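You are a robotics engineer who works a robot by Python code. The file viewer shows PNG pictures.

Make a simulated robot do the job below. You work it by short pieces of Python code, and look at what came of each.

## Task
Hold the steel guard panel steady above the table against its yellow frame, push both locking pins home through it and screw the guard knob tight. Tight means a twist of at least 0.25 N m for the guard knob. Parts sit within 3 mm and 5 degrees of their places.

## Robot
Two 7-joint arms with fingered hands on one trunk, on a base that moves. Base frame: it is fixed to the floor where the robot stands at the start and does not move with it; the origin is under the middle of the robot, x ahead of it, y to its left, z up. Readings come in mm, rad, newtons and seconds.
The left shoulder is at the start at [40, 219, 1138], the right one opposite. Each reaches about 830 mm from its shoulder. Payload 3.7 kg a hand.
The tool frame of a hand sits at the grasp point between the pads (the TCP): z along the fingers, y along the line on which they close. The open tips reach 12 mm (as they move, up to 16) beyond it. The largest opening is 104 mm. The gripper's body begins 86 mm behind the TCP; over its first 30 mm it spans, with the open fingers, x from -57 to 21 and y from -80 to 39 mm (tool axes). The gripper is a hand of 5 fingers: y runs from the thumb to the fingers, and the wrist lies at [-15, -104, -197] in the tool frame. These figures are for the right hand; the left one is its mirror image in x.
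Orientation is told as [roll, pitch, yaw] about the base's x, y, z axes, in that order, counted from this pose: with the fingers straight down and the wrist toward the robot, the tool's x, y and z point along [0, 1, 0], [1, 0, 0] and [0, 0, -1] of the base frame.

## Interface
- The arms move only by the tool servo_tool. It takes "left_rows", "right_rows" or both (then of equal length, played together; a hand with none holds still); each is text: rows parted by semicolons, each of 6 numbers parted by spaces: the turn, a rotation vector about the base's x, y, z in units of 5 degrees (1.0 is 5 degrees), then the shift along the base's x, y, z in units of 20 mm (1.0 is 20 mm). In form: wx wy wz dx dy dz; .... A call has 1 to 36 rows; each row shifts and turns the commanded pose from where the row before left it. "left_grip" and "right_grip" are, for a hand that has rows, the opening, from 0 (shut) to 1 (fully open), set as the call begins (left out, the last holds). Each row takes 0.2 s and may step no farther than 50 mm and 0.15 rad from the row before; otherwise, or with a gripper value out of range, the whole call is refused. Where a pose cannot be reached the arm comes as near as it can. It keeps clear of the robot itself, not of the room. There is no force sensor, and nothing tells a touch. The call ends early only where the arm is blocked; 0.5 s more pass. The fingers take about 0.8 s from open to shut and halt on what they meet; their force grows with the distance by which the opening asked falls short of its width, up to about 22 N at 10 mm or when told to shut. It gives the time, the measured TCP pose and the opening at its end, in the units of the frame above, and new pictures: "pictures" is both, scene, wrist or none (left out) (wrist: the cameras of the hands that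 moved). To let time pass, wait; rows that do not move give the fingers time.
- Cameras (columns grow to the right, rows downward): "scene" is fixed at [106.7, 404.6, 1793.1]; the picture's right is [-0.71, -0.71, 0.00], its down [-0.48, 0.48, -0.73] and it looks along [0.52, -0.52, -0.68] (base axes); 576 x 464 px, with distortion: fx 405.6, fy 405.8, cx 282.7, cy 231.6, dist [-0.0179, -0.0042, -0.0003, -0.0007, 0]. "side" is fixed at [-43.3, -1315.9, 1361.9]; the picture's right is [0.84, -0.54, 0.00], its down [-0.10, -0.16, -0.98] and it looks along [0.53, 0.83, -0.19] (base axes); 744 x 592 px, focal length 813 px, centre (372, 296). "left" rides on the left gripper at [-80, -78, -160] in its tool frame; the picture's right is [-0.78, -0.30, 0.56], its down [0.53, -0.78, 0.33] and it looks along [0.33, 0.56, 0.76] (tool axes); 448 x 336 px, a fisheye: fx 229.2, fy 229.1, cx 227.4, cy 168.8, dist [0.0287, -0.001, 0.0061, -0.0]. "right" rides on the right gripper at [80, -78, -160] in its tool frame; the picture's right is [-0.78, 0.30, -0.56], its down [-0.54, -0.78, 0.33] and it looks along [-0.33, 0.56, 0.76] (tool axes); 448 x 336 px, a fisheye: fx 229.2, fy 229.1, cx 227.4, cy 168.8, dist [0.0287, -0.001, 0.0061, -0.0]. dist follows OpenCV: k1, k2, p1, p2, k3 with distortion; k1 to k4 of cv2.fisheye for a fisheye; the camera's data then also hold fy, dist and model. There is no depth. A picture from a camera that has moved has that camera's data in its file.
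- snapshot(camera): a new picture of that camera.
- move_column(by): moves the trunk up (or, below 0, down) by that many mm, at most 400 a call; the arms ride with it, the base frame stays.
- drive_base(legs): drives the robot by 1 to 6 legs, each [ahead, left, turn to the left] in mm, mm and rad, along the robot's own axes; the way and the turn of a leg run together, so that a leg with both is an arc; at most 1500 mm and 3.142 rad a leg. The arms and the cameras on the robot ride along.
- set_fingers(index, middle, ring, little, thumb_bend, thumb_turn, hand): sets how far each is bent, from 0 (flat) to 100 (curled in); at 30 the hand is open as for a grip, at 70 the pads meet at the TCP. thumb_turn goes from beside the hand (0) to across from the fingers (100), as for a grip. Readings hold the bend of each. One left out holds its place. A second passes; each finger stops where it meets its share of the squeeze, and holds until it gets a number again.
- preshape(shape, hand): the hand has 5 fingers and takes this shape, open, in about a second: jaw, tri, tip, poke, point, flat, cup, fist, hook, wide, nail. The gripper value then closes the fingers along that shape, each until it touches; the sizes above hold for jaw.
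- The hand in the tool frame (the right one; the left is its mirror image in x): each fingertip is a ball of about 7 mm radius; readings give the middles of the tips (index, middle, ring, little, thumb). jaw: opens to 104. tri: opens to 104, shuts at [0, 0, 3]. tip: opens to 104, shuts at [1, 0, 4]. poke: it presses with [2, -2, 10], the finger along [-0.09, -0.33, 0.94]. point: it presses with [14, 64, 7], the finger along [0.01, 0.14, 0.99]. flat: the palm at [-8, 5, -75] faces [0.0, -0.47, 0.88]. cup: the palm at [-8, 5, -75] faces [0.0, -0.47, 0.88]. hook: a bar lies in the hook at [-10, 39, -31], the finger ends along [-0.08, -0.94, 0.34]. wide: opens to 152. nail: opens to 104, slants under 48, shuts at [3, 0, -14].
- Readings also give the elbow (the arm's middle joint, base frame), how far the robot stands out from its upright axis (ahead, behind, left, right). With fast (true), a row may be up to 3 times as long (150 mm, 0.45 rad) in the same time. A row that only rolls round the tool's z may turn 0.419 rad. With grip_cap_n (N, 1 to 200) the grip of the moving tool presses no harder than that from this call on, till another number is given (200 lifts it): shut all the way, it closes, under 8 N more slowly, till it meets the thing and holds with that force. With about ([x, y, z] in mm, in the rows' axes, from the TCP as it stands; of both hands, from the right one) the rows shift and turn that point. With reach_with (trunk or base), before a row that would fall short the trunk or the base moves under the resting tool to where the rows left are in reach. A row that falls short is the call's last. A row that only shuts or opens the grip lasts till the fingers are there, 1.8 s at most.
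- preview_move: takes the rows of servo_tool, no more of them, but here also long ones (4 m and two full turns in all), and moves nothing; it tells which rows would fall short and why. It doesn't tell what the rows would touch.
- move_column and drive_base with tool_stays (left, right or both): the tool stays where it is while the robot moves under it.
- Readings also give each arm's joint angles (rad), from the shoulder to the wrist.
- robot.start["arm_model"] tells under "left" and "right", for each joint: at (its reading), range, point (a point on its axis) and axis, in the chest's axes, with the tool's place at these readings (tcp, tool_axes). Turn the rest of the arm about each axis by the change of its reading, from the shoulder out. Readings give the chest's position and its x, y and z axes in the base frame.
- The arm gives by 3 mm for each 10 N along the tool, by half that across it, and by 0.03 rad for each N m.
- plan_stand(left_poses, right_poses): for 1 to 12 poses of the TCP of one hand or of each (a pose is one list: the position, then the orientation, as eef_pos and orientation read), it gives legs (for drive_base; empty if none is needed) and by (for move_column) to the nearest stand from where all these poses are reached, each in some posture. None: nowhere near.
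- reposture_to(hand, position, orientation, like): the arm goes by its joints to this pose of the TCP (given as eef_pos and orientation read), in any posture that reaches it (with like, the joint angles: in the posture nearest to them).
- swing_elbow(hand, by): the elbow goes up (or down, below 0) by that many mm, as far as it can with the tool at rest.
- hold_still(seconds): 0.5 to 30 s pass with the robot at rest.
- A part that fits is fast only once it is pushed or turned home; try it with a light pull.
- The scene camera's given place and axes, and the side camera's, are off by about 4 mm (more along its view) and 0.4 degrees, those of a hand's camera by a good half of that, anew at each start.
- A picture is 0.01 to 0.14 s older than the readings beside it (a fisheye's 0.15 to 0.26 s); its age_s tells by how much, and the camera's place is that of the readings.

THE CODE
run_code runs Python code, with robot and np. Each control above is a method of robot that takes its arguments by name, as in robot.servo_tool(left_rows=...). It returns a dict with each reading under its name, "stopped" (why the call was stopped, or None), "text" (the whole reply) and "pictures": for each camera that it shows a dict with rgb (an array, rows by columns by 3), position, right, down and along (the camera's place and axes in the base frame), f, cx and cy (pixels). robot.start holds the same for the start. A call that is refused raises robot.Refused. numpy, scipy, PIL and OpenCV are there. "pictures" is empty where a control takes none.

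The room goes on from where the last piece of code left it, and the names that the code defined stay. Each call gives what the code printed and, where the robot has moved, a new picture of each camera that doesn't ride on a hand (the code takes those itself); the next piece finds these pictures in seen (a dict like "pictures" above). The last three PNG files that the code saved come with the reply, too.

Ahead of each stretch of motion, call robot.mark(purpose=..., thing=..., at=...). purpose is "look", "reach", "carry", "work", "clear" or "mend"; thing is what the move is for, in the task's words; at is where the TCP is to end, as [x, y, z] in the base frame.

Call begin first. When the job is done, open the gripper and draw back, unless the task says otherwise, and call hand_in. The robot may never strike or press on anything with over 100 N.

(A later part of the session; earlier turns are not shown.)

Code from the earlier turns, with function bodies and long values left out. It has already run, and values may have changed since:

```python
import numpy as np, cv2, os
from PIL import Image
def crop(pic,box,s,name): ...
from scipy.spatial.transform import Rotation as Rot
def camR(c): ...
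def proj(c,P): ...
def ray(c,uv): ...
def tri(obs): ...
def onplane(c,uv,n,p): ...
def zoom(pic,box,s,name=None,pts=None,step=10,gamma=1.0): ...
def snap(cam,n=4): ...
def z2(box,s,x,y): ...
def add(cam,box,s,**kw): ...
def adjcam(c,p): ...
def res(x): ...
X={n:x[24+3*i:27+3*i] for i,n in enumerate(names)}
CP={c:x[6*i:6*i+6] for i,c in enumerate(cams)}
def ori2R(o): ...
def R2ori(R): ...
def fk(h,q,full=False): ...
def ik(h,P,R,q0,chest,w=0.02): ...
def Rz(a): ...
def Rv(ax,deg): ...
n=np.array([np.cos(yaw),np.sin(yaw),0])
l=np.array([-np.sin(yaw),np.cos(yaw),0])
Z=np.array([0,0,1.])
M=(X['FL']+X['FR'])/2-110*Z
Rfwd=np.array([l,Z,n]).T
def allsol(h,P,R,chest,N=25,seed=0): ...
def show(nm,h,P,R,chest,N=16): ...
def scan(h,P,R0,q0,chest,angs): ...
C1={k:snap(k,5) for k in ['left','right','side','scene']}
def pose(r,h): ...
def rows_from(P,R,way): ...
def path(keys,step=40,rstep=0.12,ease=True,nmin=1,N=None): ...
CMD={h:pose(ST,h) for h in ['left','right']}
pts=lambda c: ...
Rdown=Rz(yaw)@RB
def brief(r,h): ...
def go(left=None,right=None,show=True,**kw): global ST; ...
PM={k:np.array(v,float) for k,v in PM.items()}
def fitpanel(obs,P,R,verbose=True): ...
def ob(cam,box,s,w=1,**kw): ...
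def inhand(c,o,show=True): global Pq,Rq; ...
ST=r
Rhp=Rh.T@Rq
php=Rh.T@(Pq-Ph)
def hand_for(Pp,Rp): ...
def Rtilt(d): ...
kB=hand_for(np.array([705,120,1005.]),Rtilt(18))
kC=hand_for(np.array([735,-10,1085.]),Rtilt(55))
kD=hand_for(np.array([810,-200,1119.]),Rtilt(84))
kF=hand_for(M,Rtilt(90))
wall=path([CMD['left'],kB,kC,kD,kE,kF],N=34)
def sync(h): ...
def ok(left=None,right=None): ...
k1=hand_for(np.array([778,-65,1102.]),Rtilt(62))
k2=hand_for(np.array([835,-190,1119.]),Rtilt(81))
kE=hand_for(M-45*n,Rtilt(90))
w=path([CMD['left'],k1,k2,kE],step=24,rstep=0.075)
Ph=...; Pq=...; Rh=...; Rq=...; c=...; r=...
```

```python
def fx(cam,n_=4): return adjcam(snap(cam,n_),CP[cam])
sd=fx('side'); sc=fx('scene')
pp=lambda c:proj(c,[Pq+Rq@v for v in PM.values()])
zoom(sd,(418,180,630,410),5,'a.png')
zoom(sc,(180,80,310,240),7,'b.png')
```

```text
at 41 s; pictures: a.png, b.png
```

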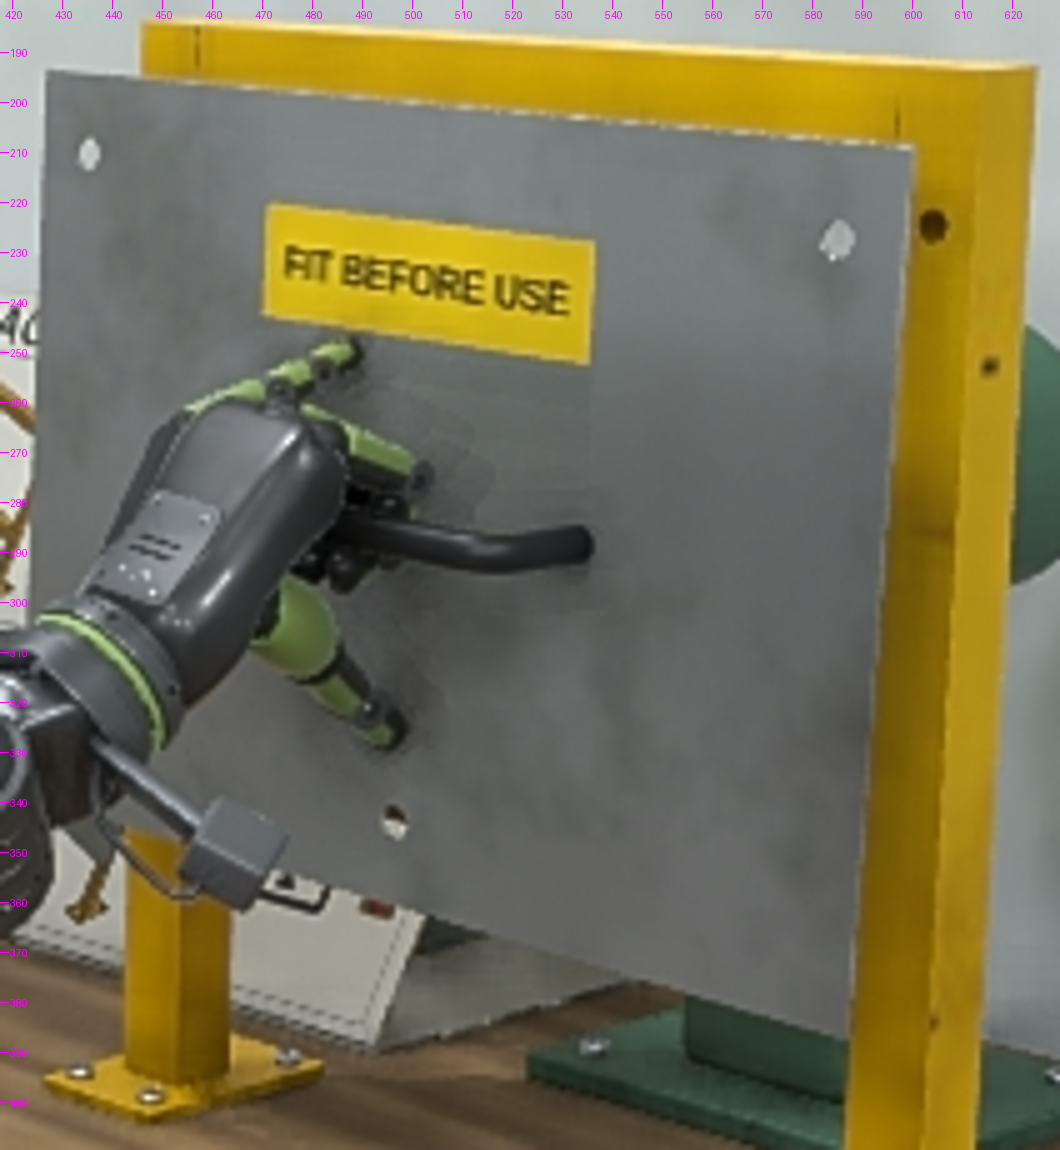

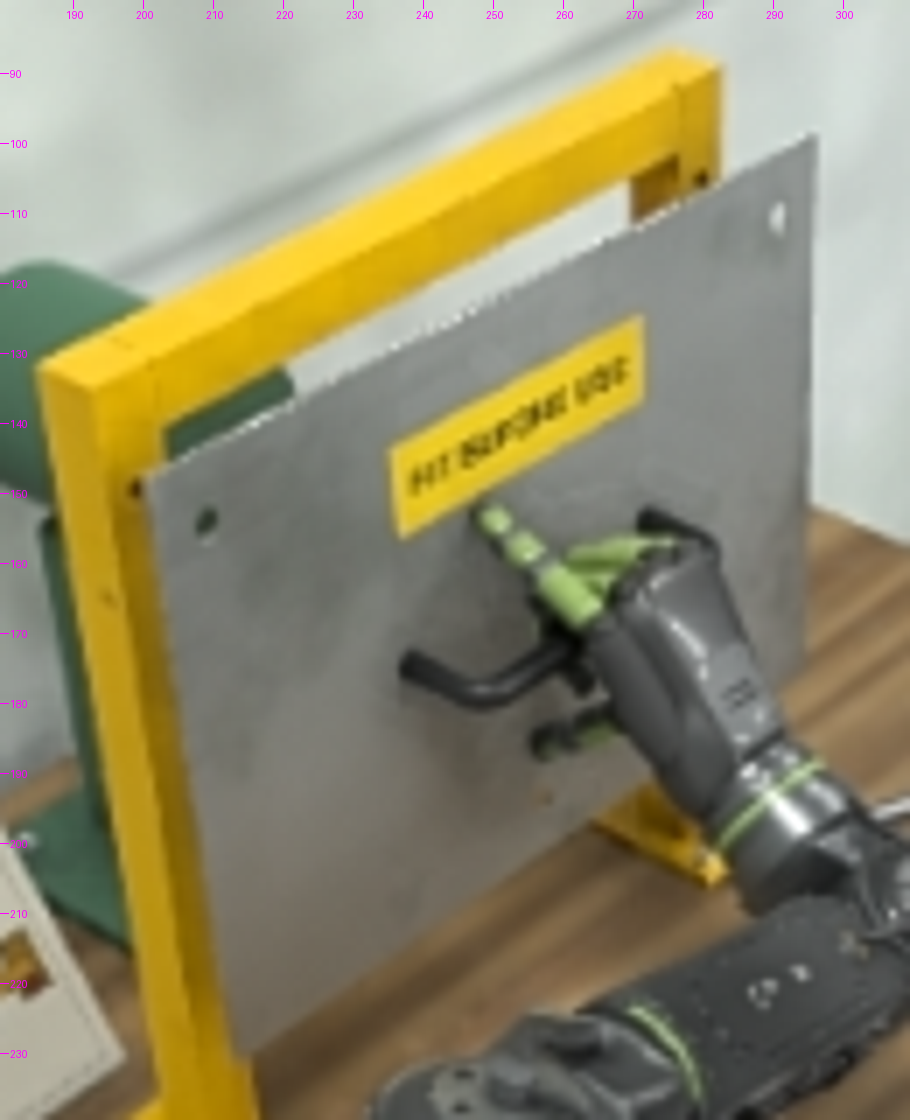

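```python
o=ob(sd,(418,180),5,PL=(89.5,153),PR=(838,240),PK=(395,822),cTL=(46,70),cTR=(915,146),cBR=(850,1041),lTL=(267,203),lTR=(596,240),lBR=(590,366),lBL=(262,316))+ob(sc,(180,80),7,PL=(206,522),PR=(778,218),PK=(545,797),cTL=(141,477),cTR=(818,133),lTL=(388,448),lTR=(644,314),lBR=(644,404),lBL=(401,541))
Pq,Rq=fitpanel(o,Pq,Rq)
def rel(Pq,Rq):
    print('centre (l,z,n)',(Rfwd.T@(Pq-M)).round(1),'rot',np.degrees(Rot.from_matrix(Rfwd.T@Rq).as_rotvec()).round(2))
    for a,b in (('PL','FL'),('PR','FR'),('PK','FK')): print(a,(Rfwd.T@(Pq+Rq@PM[a]-X[b])).round(1))
rel(Pq,Rq)
```

```text
res [('PL', [-0.4, 0.6]), ('PR', [-0.0, 0.1]), ('PK', [0.0, 0.2]), ('cTL', [-0.1, 0.1]), ('cTR', [-0.4, 0.6]), ('cBR', [-0.5, 0.1]), ('lTL', [0.3, -0.3]), ('lTR', [0.5, 0.2]), ('lBR', [-0.0, -0.7]), ('lBL', [0.5, -0.3]), ('PL', [0.1, 0.5]), ('PR', [0.5, -0.3]), ('PK', [-0.4, 0.3]), ('cTL', [0.5, 0.4]), ('cTR', [-0.0, -0.1]), ('lTL', [0.2, 0.0]), ('lTR', [-0.4, -0.4]), ('lBR', [-0.2, -1.0]), ('lBL', [-0.4, -0.5])]
centre (l,z,n) [  3.4  -0.4 -44.9] rot [ 1.19 -1.16  0.52]
PL [  2.5   1.1 -39.1]
PR [  2.2  -2.  -46.1]
PK [  4.2  -0.2 -47. ]
at 41 s; pictures: none, as the robot has not moved
```

```python
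def move_panel(Pt,Rt,N=5,**kw):
    global Pq,Rq
    D=Rt@Rq.T; P_,R_=CMD['left']
    tgt=(Pt+D@(P_-Pq),D@R_)
    r=go(left=path([CMD['left'],tgt],N=N),**kw); Pq,Rq=Pt,Rt; return r
r=move_panel(M-5.5*n,Rfwd,N=7)
sd=fx('side',2); sd=fx('side'); sc=fx('scene')
zoom(sd,(430,180,640,410),5,'a.png')
zoom(sc,(180,80,310,240),7,'b.png')
```

```text
left t 43.1 stop None pos [939.1, -283.2, 1116.4] ori [0.728, -1.433, -0.588] open 58.7 fingers
   bend [96.0, 97.0, 92.0, 38.0, 11.0, 100.0] tips [[-4.7, -15.1, -49.8], [8.7, -16.6, -52.6], [22.5, -24.5, -46.0], [42.3, 50.4, -16.3], [2.3, -71.9, -4.8]]
   q [1.517, 0.023, -1.854, 1.37, -0.586, -1.517, 1.841] elbow [618.6, -29.6, 1120.0] chest [290.9, -278.1, 1141.3]
   err [-0.  -0.6  0. ] [-0.09  0.25 -0.17]
at 43 s; pictures: scene, side, a.png, b.png
```

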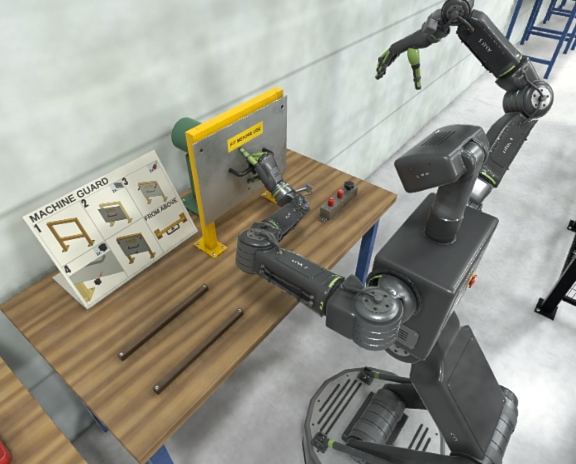

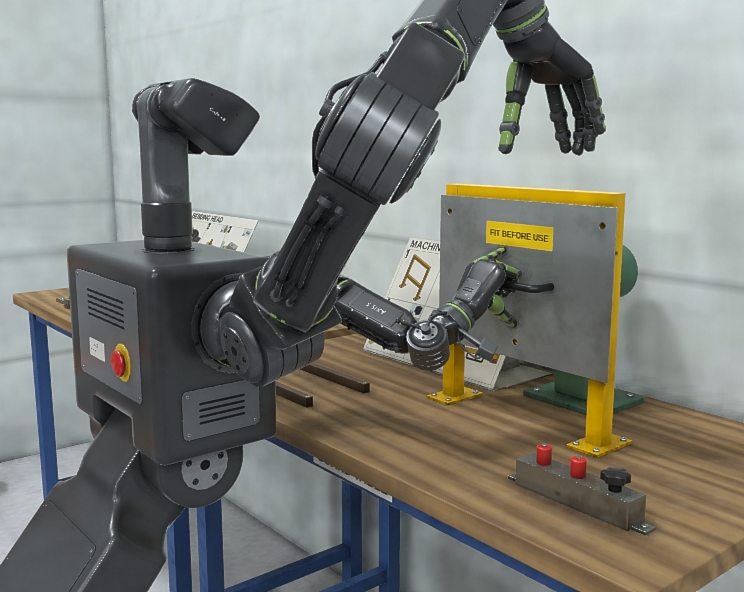

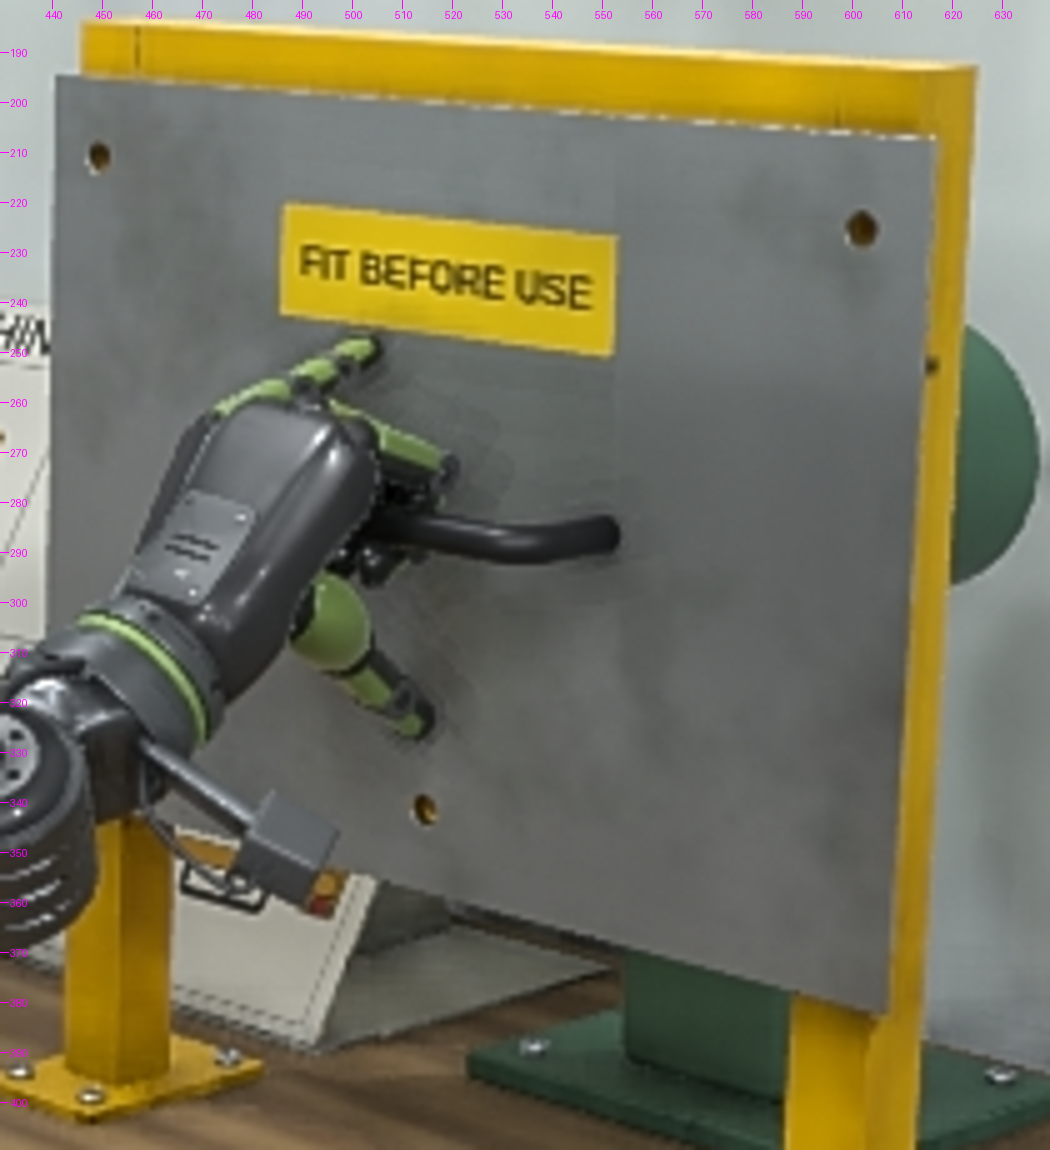

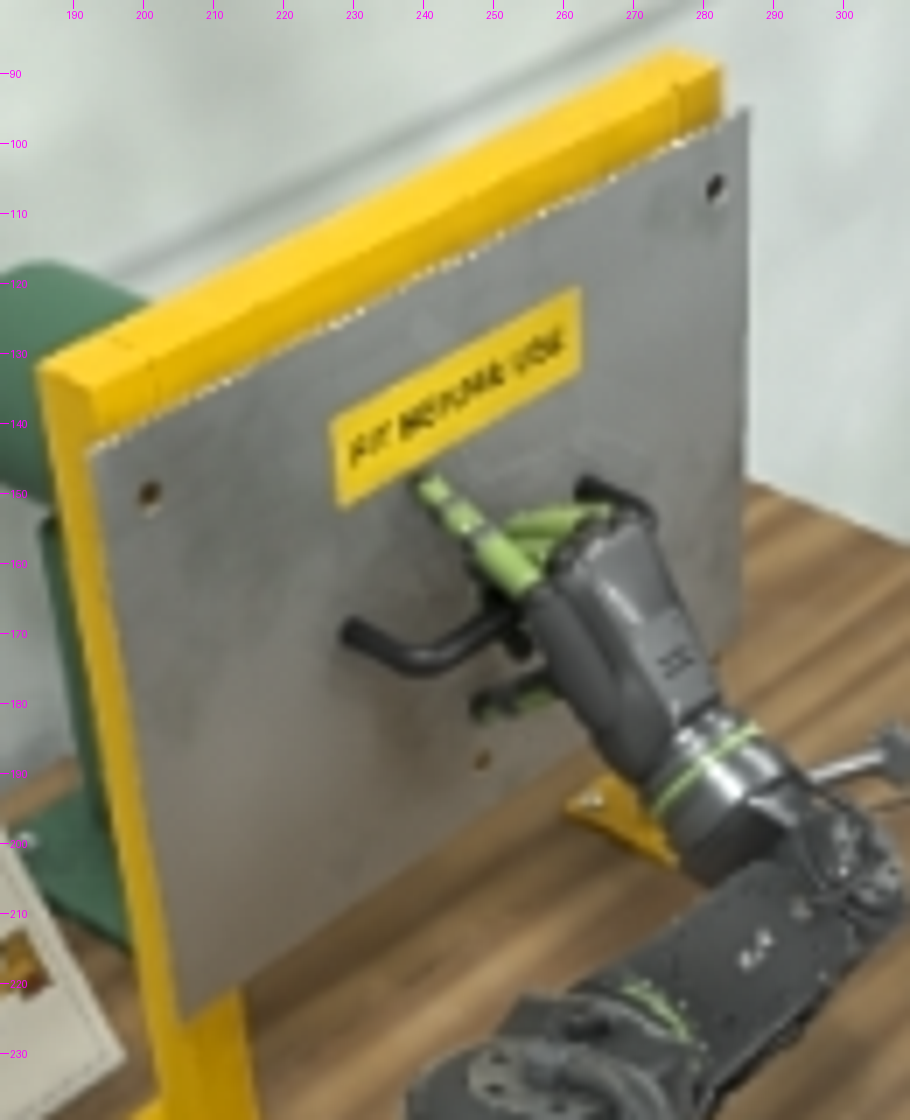

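```python
o=ob(sd,(430,180),5,PL=(98.5,156),PR=(861,229),PK=(425,809),cTL=(56,74),cTR=(938,137),cBR=(889,1016),lTL=(284,202),lTR=(618,235),lBR=(613,356),lBL=(280,314))+ob(sc,(180,80),7,PL=(151,495),PR=(716,188),PK=(483,761),cTL=(87,452),cTR=(750,107),cBL=(184,1027),lTL=(329,419),lTR=(581,284),lBR=(582,375),lBL=(341,511))
Pq,Rq=fitpanel(o,Pq,Rq); rel(Pq,Rq)
o=[x for x in o if x[1][0]!='l']
a,b=fitpanel(o,Pq,Rq); rel(a,b)
```

```text
res [('PL', [0.0, 0.5]), ('PR', [0.2, 0.3]), ('PK', [-0.1, 0.3]), ('cTL', [-0.5, 0.2]), ('cTR', [-0.4, 0.5]), ('cBR', [-0.4, 0.1]), ('lTL', [-0.0, -0.2]), ('lTR', [0.3, -0.1]), ('lBR', [0.1, -0.3]), ('lBL', [0.3, -0.4]), ('PL', [-0.1, 0.3]), ('PR', [0.1, -0.2]), ('PK', [0.1, 0.1]), ('cTL', [0.3, 0.3]), ('cTR', [0.4, -0.4]), ('cBL', [-0.3, -0.0]), ('lTL', [0.2, 0.1]), ('lTR', [-0.3, -0.3]), ('lBR', [-0.3, -1.2]), ('lBL', [-0.2, -0.6])]
centre (l,z,n) [-1.  -1.4 -6.2] rot [ 0.01 -0.35 -0.06]
PL [-0.6 -1.6 -5.1]
PR [-1.1 -1.2 -7.2]
PK [-1.2 -1.2 -6.1]
res [('PL', [0.2, 0.3]), ('PR', [0.4, 0.1]), ('PK', [-0.1, 0.1]), ('cTL', [-0.3, -0.0]), ('cTR', [-0.1, 0.3]), ('cBR', [-0.3, -0.2]), ('PL', [-0.2, 0.2]), ('PR', [-0.0, -0.3]), ('PK', [0.1, -0.1]), ('cTL', [0.2, 0.0]), ('cTR', [0.2, -0.6]), ('cBL', [-0.3, -0.1])]
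centre (l,z,n) [-1.  -1.  -5.9] rot [ 0.08 -0.32 -0.05]
PL [-0.7 -1.2 -4.8]
PR [-1.1 -0.9 -6.7]
PK [-1.2 -0.8 -6. ]
at 43 s; pictures: none, as the robot has not moved
```

```python
Pq,Rq=a,b
D=Rfwd@Rq.T; P_,R_=CMD['left']
k1=(M-4*n+D@(P_-Pq),D@R_); k2=(M+0.8*n+D@(P_-Pq),D@R_)
robot.mark(purpose='carry',thing='steel guard panel',at=list(k2[0].round(0)))
r=go(left=path([CMD['left'],k1],N=2)+path([k1,k2],N=3)); Pq,Rq=M-1.5*n,Rfwd
sd=fx('side',2); sd=fx('side'); sc=fx('scene'); c=snap('left',3)
zoom(sd,(430,180,640,410),5,'a.png')
zoom(sc,(180,80,310,240),7,'b.png')
ims=[zoom(sd,(441,200,461,220),16,step=5),zoom(sd,(594,214,614,234),16,step=5),zoom(sd,(506,330,526,350),16,step=5),zoom(c,(286,8,306,28),16,step=5)]
Image.fromarray(np.hstack([np.array(i) for i in ims])).save('c.png')
```

```text
left t 44.5 stop None pos [942.5, -281.8, 1117.9] ori [0.719, -1.433, -0.575] open 59.2 fingers
   bend [96.0, 97.0, 92.0, 36.0, 11.0, 100.0] tips [[-4.7, -15.1, -49.8], [8.7, -16.6, -52.6], [21.6, -23.8, -46.9], [42.6, 51.7, -15.9], [2.3, -71.9, -4.8]]
   q [1.517, 0.021, -1.847, 1.349, -0.586, -1.499, 1.847] elbow [613.4, -28.5, 1117.2] chest [290.9, -277.7, 1141.6]
   err [-3.2 -1.   0.5] [-0.21  0.36 -0.25]
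at 44 s; pictures: scene, side, a.png, b.png, c.png
```

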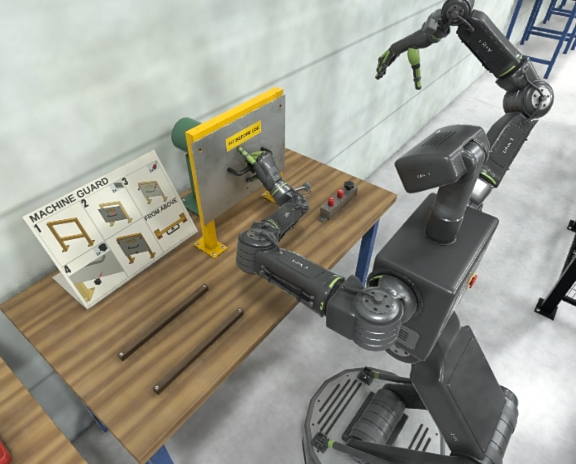

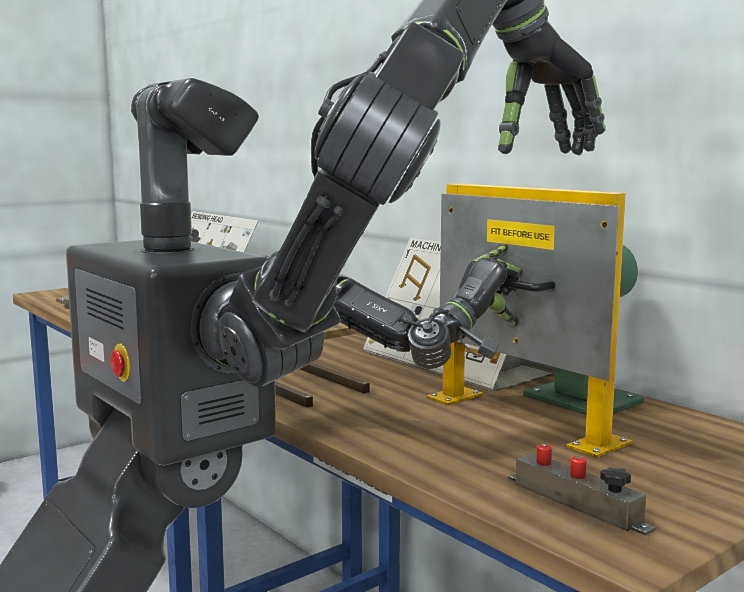

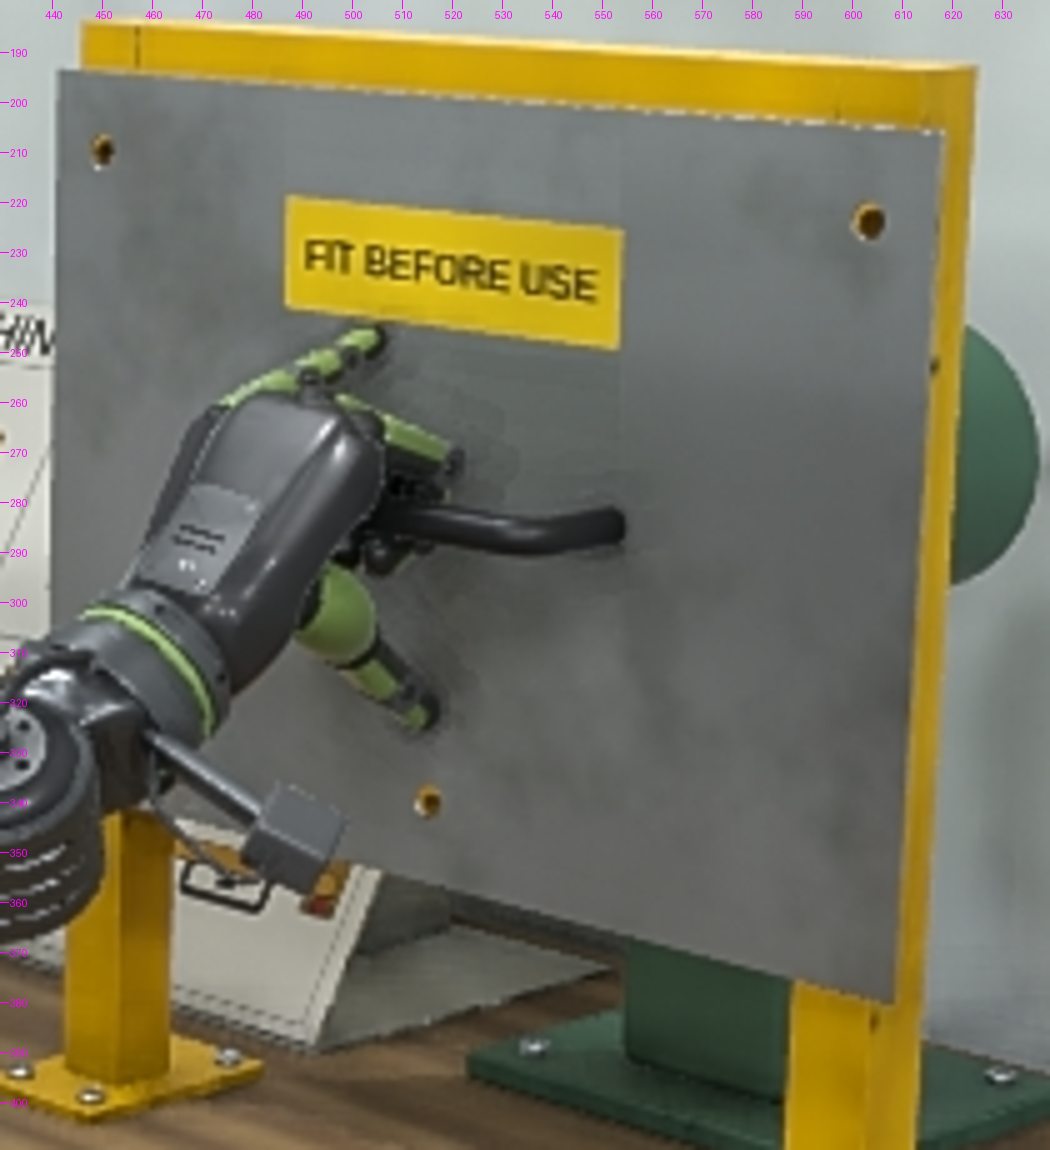

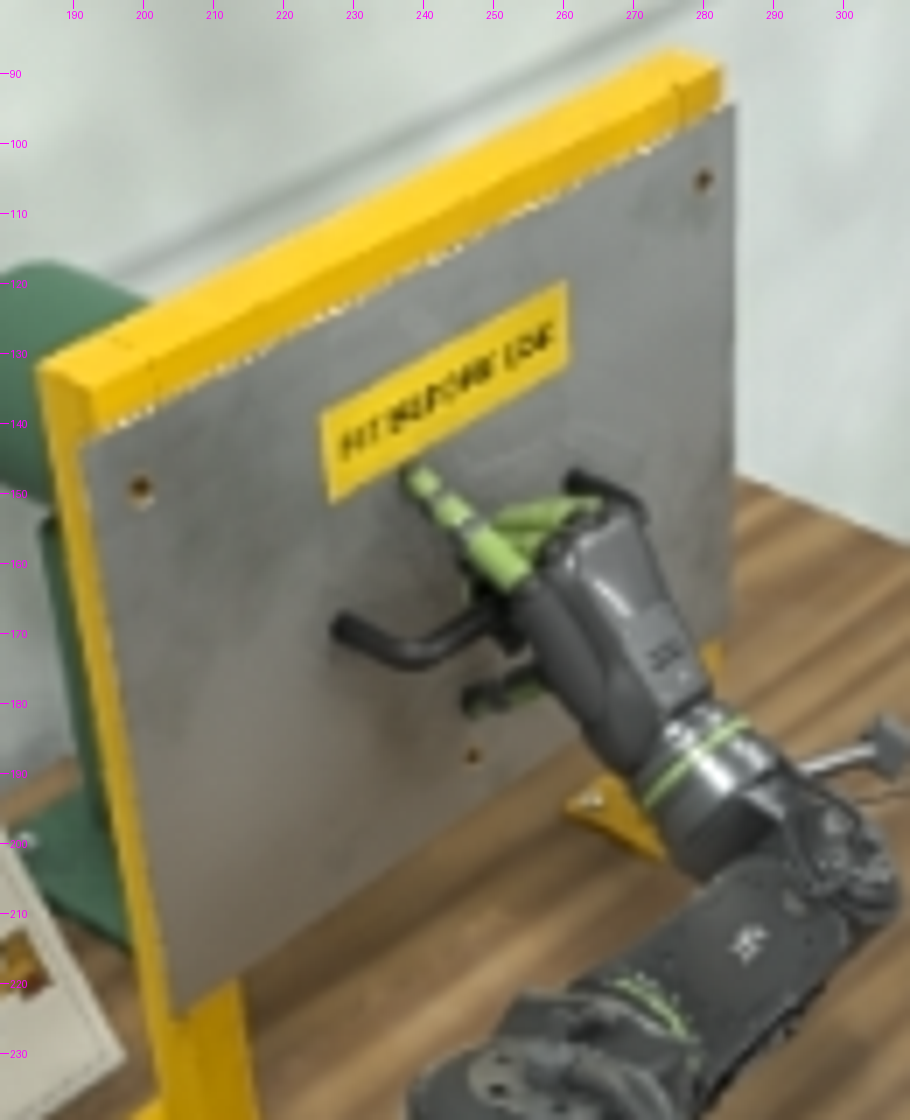

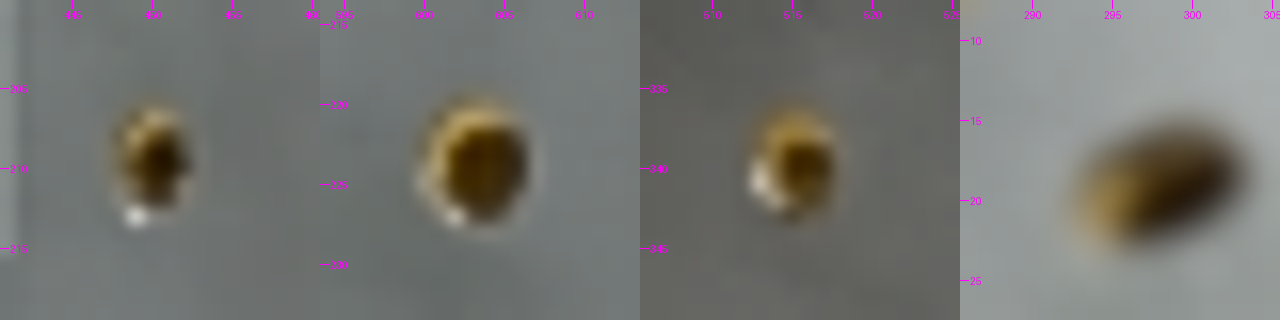

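```python
o=ob(sd,(430,180),5,PL=(102,151),PR=(868,221),PK=(428,802),cTL=(59,70),cTR=(946,130),cBR=(896,1005))+ob(sc,(180,80),7,PL=(141,488),PR=(705,180),PK=(473,755),cTL=(78,444),cTR=(737,101),cBL=(175,1020))
a,b=fitpanel(o,Pq,Rq); rel(a,b)
def chest_now(): return (np.array(ST['chest position']),np.array(ST['chest axes']).T)
ch=chest_now(); q0=np.array(ST['right_joint angles'])
Pmid=np.array([715,-600,1110.])
q1,ep,er=ik('right',Pmid,Rdown,[1.3,1.3,-1.2,2.0,1.0,-1.4,0.8],ch); print(q1.round(2),ep,er)
for t in np.linspace(0,1,11):
    P_,R_,pt,_=fk('right',q0+t*(q1-q0),True)
    print(round(t,1),(ch[1]@P_+ch[0]).round(0),(ch[1]@R_[:,2]).round(2),(ch[1]@pt[3]+ch[0]).round(0))
Ppin=np.array([774.2,-513.1,913])
w=path([CMD['right'],(Ppin+Z*80,Rdown),(Ppin,Rdown),(Ppin+Z*70,Rdown),(X['FR']-90*n,Rv(n,-45)@Rfwd),(X['FR']-15*n,Rv(n,-45)@Rfwd)],N=36)
print(robot.preview_move(right_rows=rows_from(*CMD['right'],w))['text'])
```

```text
res [('PL', [0.2, 0.1]), ('PR', [0.5, 0.1]), ('PK', [0.4, -0.1]), ('cTL', [-0.2, -0.4]), ('cTR', [-0.3, 0.2]), ('cBR', [-0.4, 0.0]), ('PL', [-0.1, 0.3]), ('PR', [-0.2, -0.1]), ('PK', [0.1, 0.0]), ('cTL', [0.1, 0.3]), ('cTR', [0.3, -0.7]), ('cBL', [-0.2, 0.2])]
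centre (l,z,n) [ 0.5  0.9 -1.5] rot [ 0.12  0.08 -0.04]
PL [ 0.8  0.8 -1.5]
PR [ 0.4  1.  -1. ]
PK [ 0.3  1.1 -1.6]
[ 1.57  1.5  -0.93  2.11  1.52 -1.58  0.6 ] 0.00010870188119797014 2.405426211800694e-07
0.0 [ 656. -602. 1355.] [-0.  0. -1.] [ 350. -718. 1362.]
0.1 [ 672. -554. 1386.] [ 0.13  0.55 -0.83] [ 331. -739. 1337.]
0.2 [ 676. -534. 1450.] [ 0.19  0.93 -0.33] [ 319. -758. 1308.]
0.3 [ 677. -562. 1521.] [0.19 0.93 0.32] [ 314. -774. 1278.]
0.4 [ 687. -634. 1562.] [0.22 0.53 0.82] [ 316. -786. 1248.]
0.5 [ 715. -718. 1549.] [ 0.36 -0.07  0.93] [ 324. -796. 1220.]
0.6 [ 757. -775. 1480.] [ 0.57 -0.55  0.62] [ 338. -802. 1196.]
0.7 [ 795. -780. 1376.] [ 0.73 -0.68  0.05] [ 358. -805. 1176.]
0.8 [ 807. -734. 1265.] [ 0.69 -0.51 -0.52] [ 380. -806. 1162.]
0.9 [ 779. -663. 1173.] [ 0.41 -0.21 -0.89] [ 405. -803. 1154.]
1.0 [ 715. -600. 1110.] [ 0. -0. -1.] [ 431. -798. 1153.]
right hand would fall short: row 29, 30, 31, 32, 33, 35 (row 29: joint 1, 5 at its end (1 is at the shoulder); short by 10.0 mm and 0.087 rad; another posture of the arm reaches the last pose; with reach_with the robot looks for a place from which the rows are in reach)
right fingertips at the last pose, as now bent (base frame): [[939.0, -397.0, 1267.0], [942.0, -409.0, 1280.0], [939.0, -421.0, 1292.0], [922.0, -435.0, 1301.0], [948.0, -484.0, 1188.0]]
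at 44 s; pictures: scene, side
```

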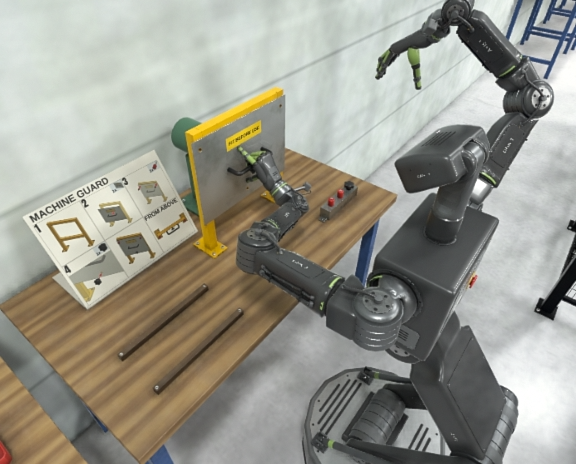

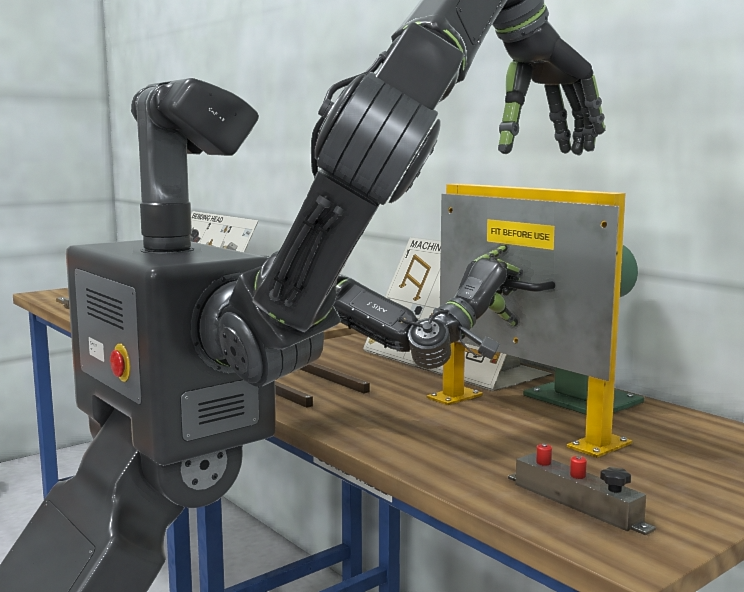

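```python
Pq,Rq=a,b
Rpk=Rz(np.radians(15))@Rdown
Pmid=np.array([745,-560,1060.])
q1,ep,er=ik('right',Pmid,Rpk,[1.2,1.3,-1.1,2.0,1.0,-1.3,0.8],ch); print(q1.round(2),ep,er)
for t in np.linspace(0,1,6):
    P_,R_,pt,_=fk('right',q0+t*(q1-q0),True)
    print(round(t,1),(ch[1]@P_+ch[0]).round(0),(ch[1]@R_[:,2]).round(2),(ch[1]@pt[3]+ch[0]).round(0))
robot.mark(purpose='reach',thing='first locking pin',at=[774,-513,916])
try:
    r=robot.reposture_to(hand='right',position=list(Pmid),orientation=list(R2ori(Rpk)),like=list(q1)); ST=r
    CMD['right']=(Pmid,Rpk); brief(r,'right'); brief(r,'left')
except robot.Refused as e: print('REFUSED',e)
```

```text
[ 1.36  1.43 -0.92  2.09  1.51 -1.37  0.4 ] 0.00011163166876189925 4.2590764364098086e-07
0.0 [ 656. -602. 1355.] [-0.  0. -1.] [ 350. -718. 1362.]
0.2 [ 685. -535. 1429.] [ 0.15  0.92 -0.37] [ 328. -759. 1307.]
0.4 [ 715. -618. 1526.] [0.24 0.61 0.75] [ 330. -788. 1247.]
0.6 [ 799. -745. 1444.] [ 0.64 -0.41  0.65] [ 356. -803. 1194.]
0.8 [ 848. -703. 1224.] [ 0.75 -0.47 -0.47] [ 399. -804. 1156.]
1.0 [ 745. -560. 1060.] [ 0. -0. -1.] [ 453. -792. 1141.]
right t 49.5 stop None pos [746.0, -561.5, 1059.1] ori [0.001, -0.002, 0.376] open 103.7 jaw
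   bend [30.0, 30.0, 30.0, 30.0, 30.0, 97.0] tips [[5.8, 57.5, 2.8], [-10.8, 59.1, 4.2], [-27.8, 59.3, -0.7], [-42.7, 56.9, -19.6], [-0.4, -59.5, 2.6]]
   q [1.04, 1.393, -0.613, 2.098, 1.456, -1.395, 0.396] elbow [449.3, -789.6, 1137.6] chest [290.5, -277.8, 1155.7]
   err [ 1.  -1.5 -0.9] [ 0.1  -0.09 -0.02]
left t 49.5 stop None pos [944.8, -283.6, 1118.5] ori [0.707, -1.431, -0.564] open 59.2 fingers
   bend [96.0, 97.0, 92.0, 33.0, 10.0, 100.0] tips [[-5.0, -16.5, -51.4], [8.7, -16.6, -52.6], [21.6, -23.8, -46.9], [43.3, 53.5, -17.0], [2.4, -74.8, -5.4]]
   q [1.484, 0.019, -1.845, 1.337, -0.614, -1.499, 1.852] elbow [617.7, -30.9, 1122.2] chest [290.5, -277.8, 1155.7]
   err [-0.9 -2.8  1.1] [-0.23  0.51 -0.3 ]
at 50 s; pictures: scene, side
```

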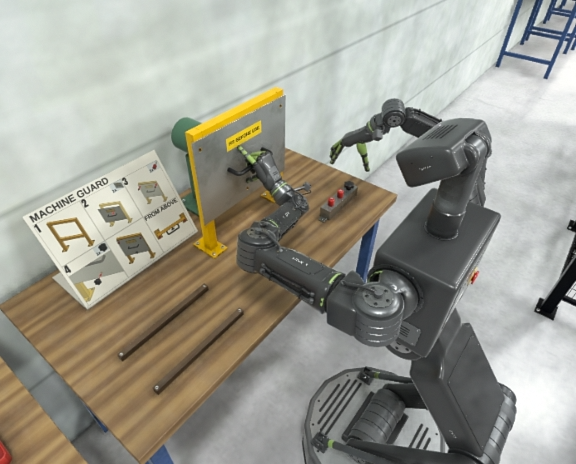

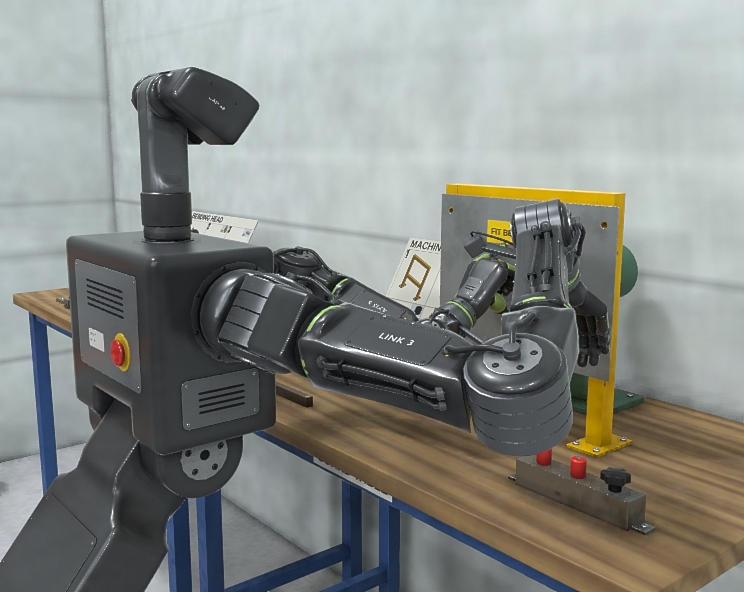

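```python
cr0=snap('right',2)
r=robot.preshape(shape='tri',hand='right'); ST=r
P1=np.array([774.2,-513.1,916.5])+Rpk@np.array([2.0,0,0])+Z*32
w=path([CMD['right'],(P1+np.array([-4,-7,40]),Rpk),(P1,Rpk)],N=7)
if ok(right=w): r=go(right=w,right_grip=0.45)
cr=snap('right',2); cr=snap('right',3); sd=fx('side')
pp=[X[k] for k in ['p1t','p1c','p2t','p2c','kt']]
zoom(cr,(120,100,380,336),4.5,'a.png',pts=proj(cr,pp))
zoom(cr0,(120,100,380,336),4.5,'b.png',pts=proj(cr0,pp))
zoom(sd,(480,370,660,520),6,'c.png',pts=proj(sd,pp))
```

```text
right t 53.0 stop None pos [774.0, -512.5, 949.7] ori [0.003, 0.0, 0.376] open 46.7 tri
   bend [52.0, 52.0, 95.0, 96.0, 52.0, 100.0] tips [[9.1, 30.9, 3.4], [-8.7, 30.0, 4.3], [-24.8, -7.1, -54.8], [-36.2, -7.7, -61.7], [0.7, -30.9, 2.9]]
   q [0.848, 1.239, -0.754, 2.112, 1.124, -1.216, 0.529] elbow [480.2, -773.0, 1089.8] chest [290.7, -277.5, 1155.7]
   err [ 0.5 -1.3  1.2] [ 0.16  0.06 -0.02]
at 53 s; pictures: scene, side, a.png, b.png, c.png
```

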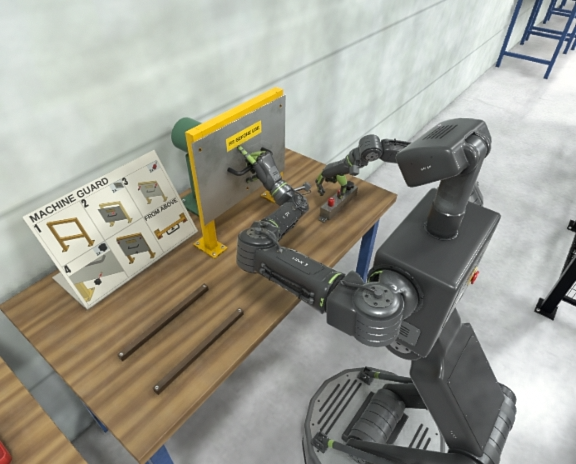

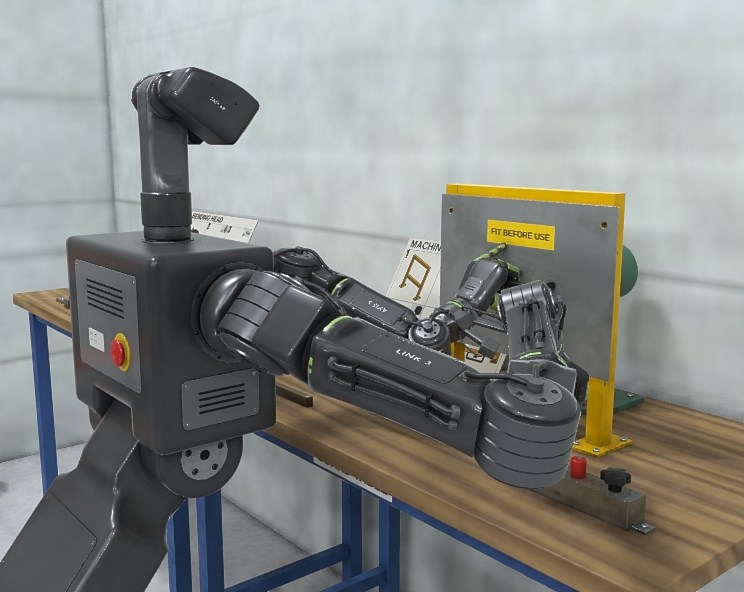

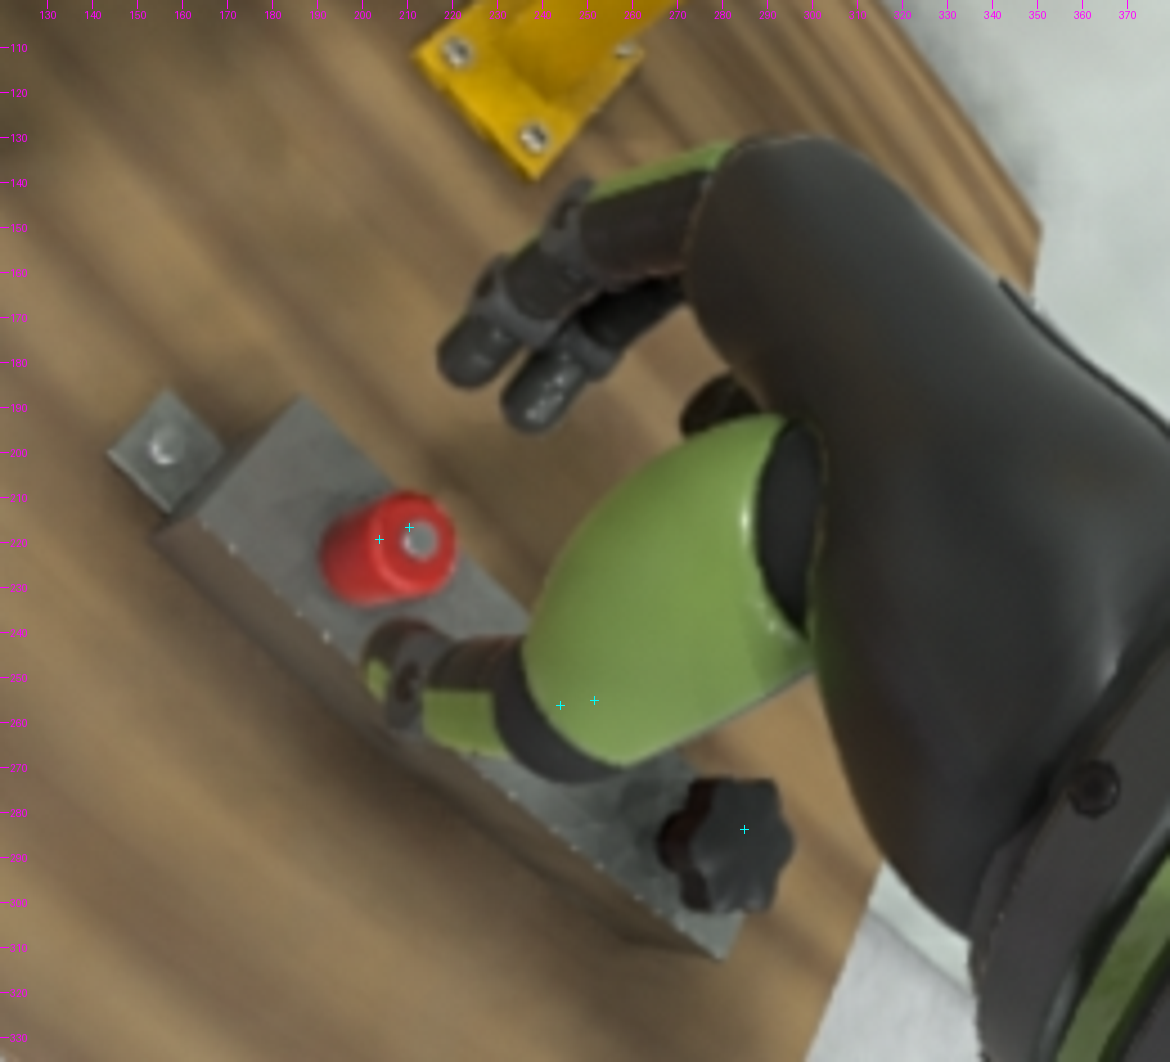

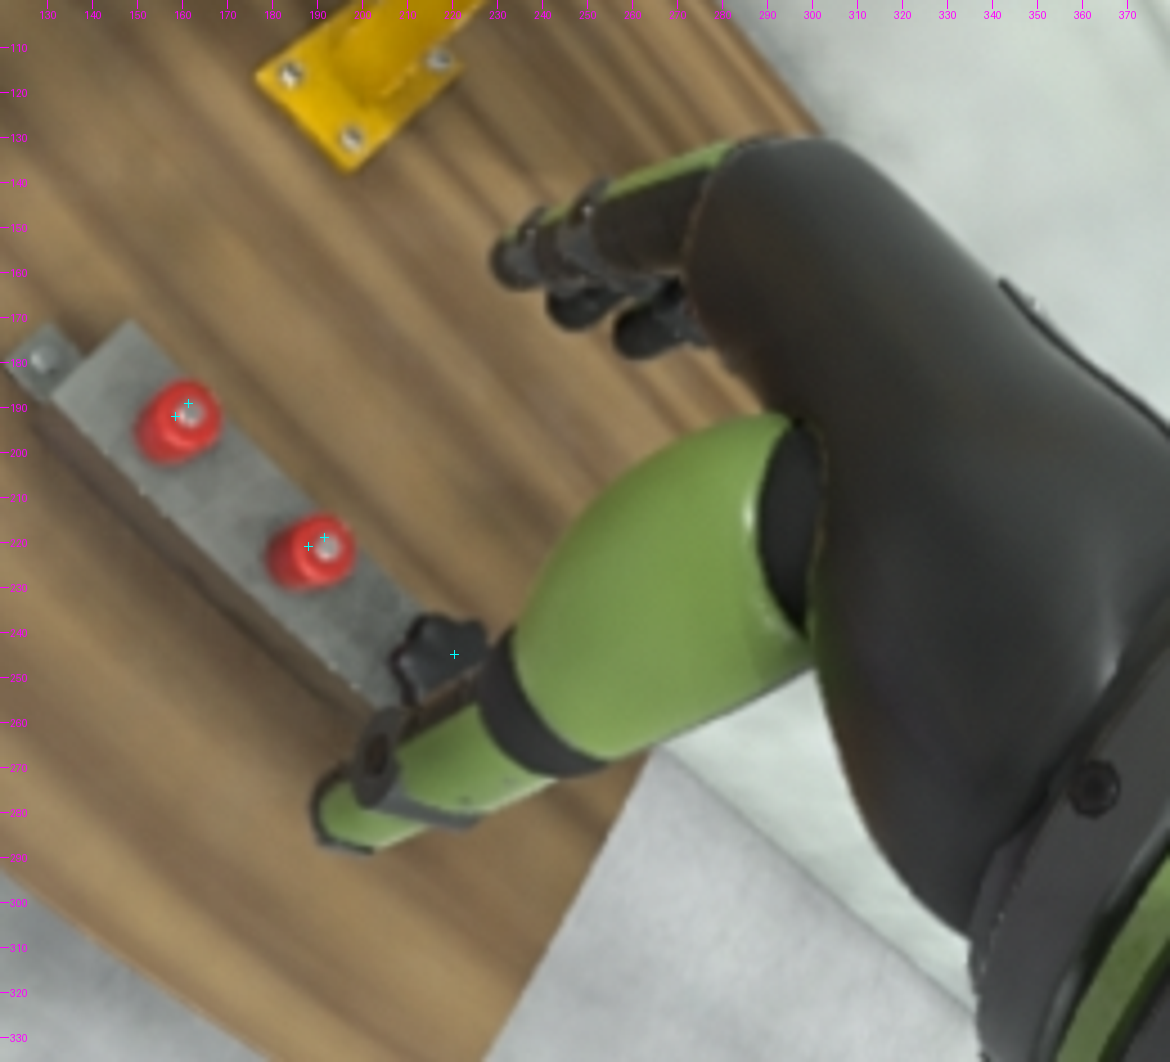

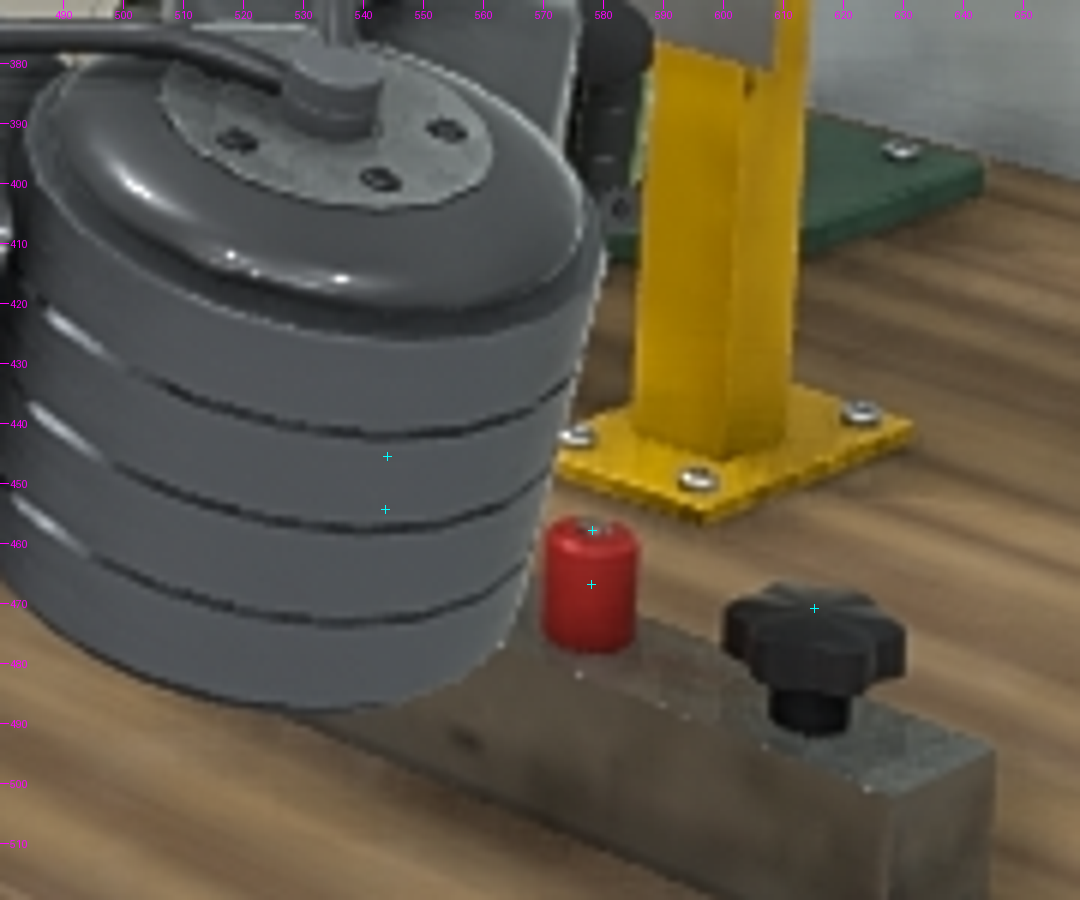

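```python
Ph,Rh=pose(ST,'right')
tipsW=np.array(ST['right_fingertips'])@Rh.T+Ph
print(proj(cr,tipsW).round(1))
zoom(cr,(185,160,255,270),10,'a.png',pts=proj(cr,tipsW),step=5,gamma=.7)
print('cam in tool',Rh.T@(cr['position']-Ph),(camR(cr)@Rh).round(4))
im1=zoom(C1['right'],(40,20,220,150),6,pts=proj(C1['right'],[X[k] for k in ['FR','FK','sRfl','sRfr','sLfl','sLfr']])); im1.save('b.png')
```

```text
[[225.2 178.1]
 [239.1 189. ]
 [292.1 220.9]
 [309.2 226.5]
 [210.6 244.8]]
cam in tool [  82.12923492  -78.28650821 -159.25432931] [[-0.7757  0.2943 -0.5583]
 [-0.5346 -0.7765  0.3335]
 [-0.3354  0.5572  0.7596]]
at 53 s; pictures: a.png, b.png
```

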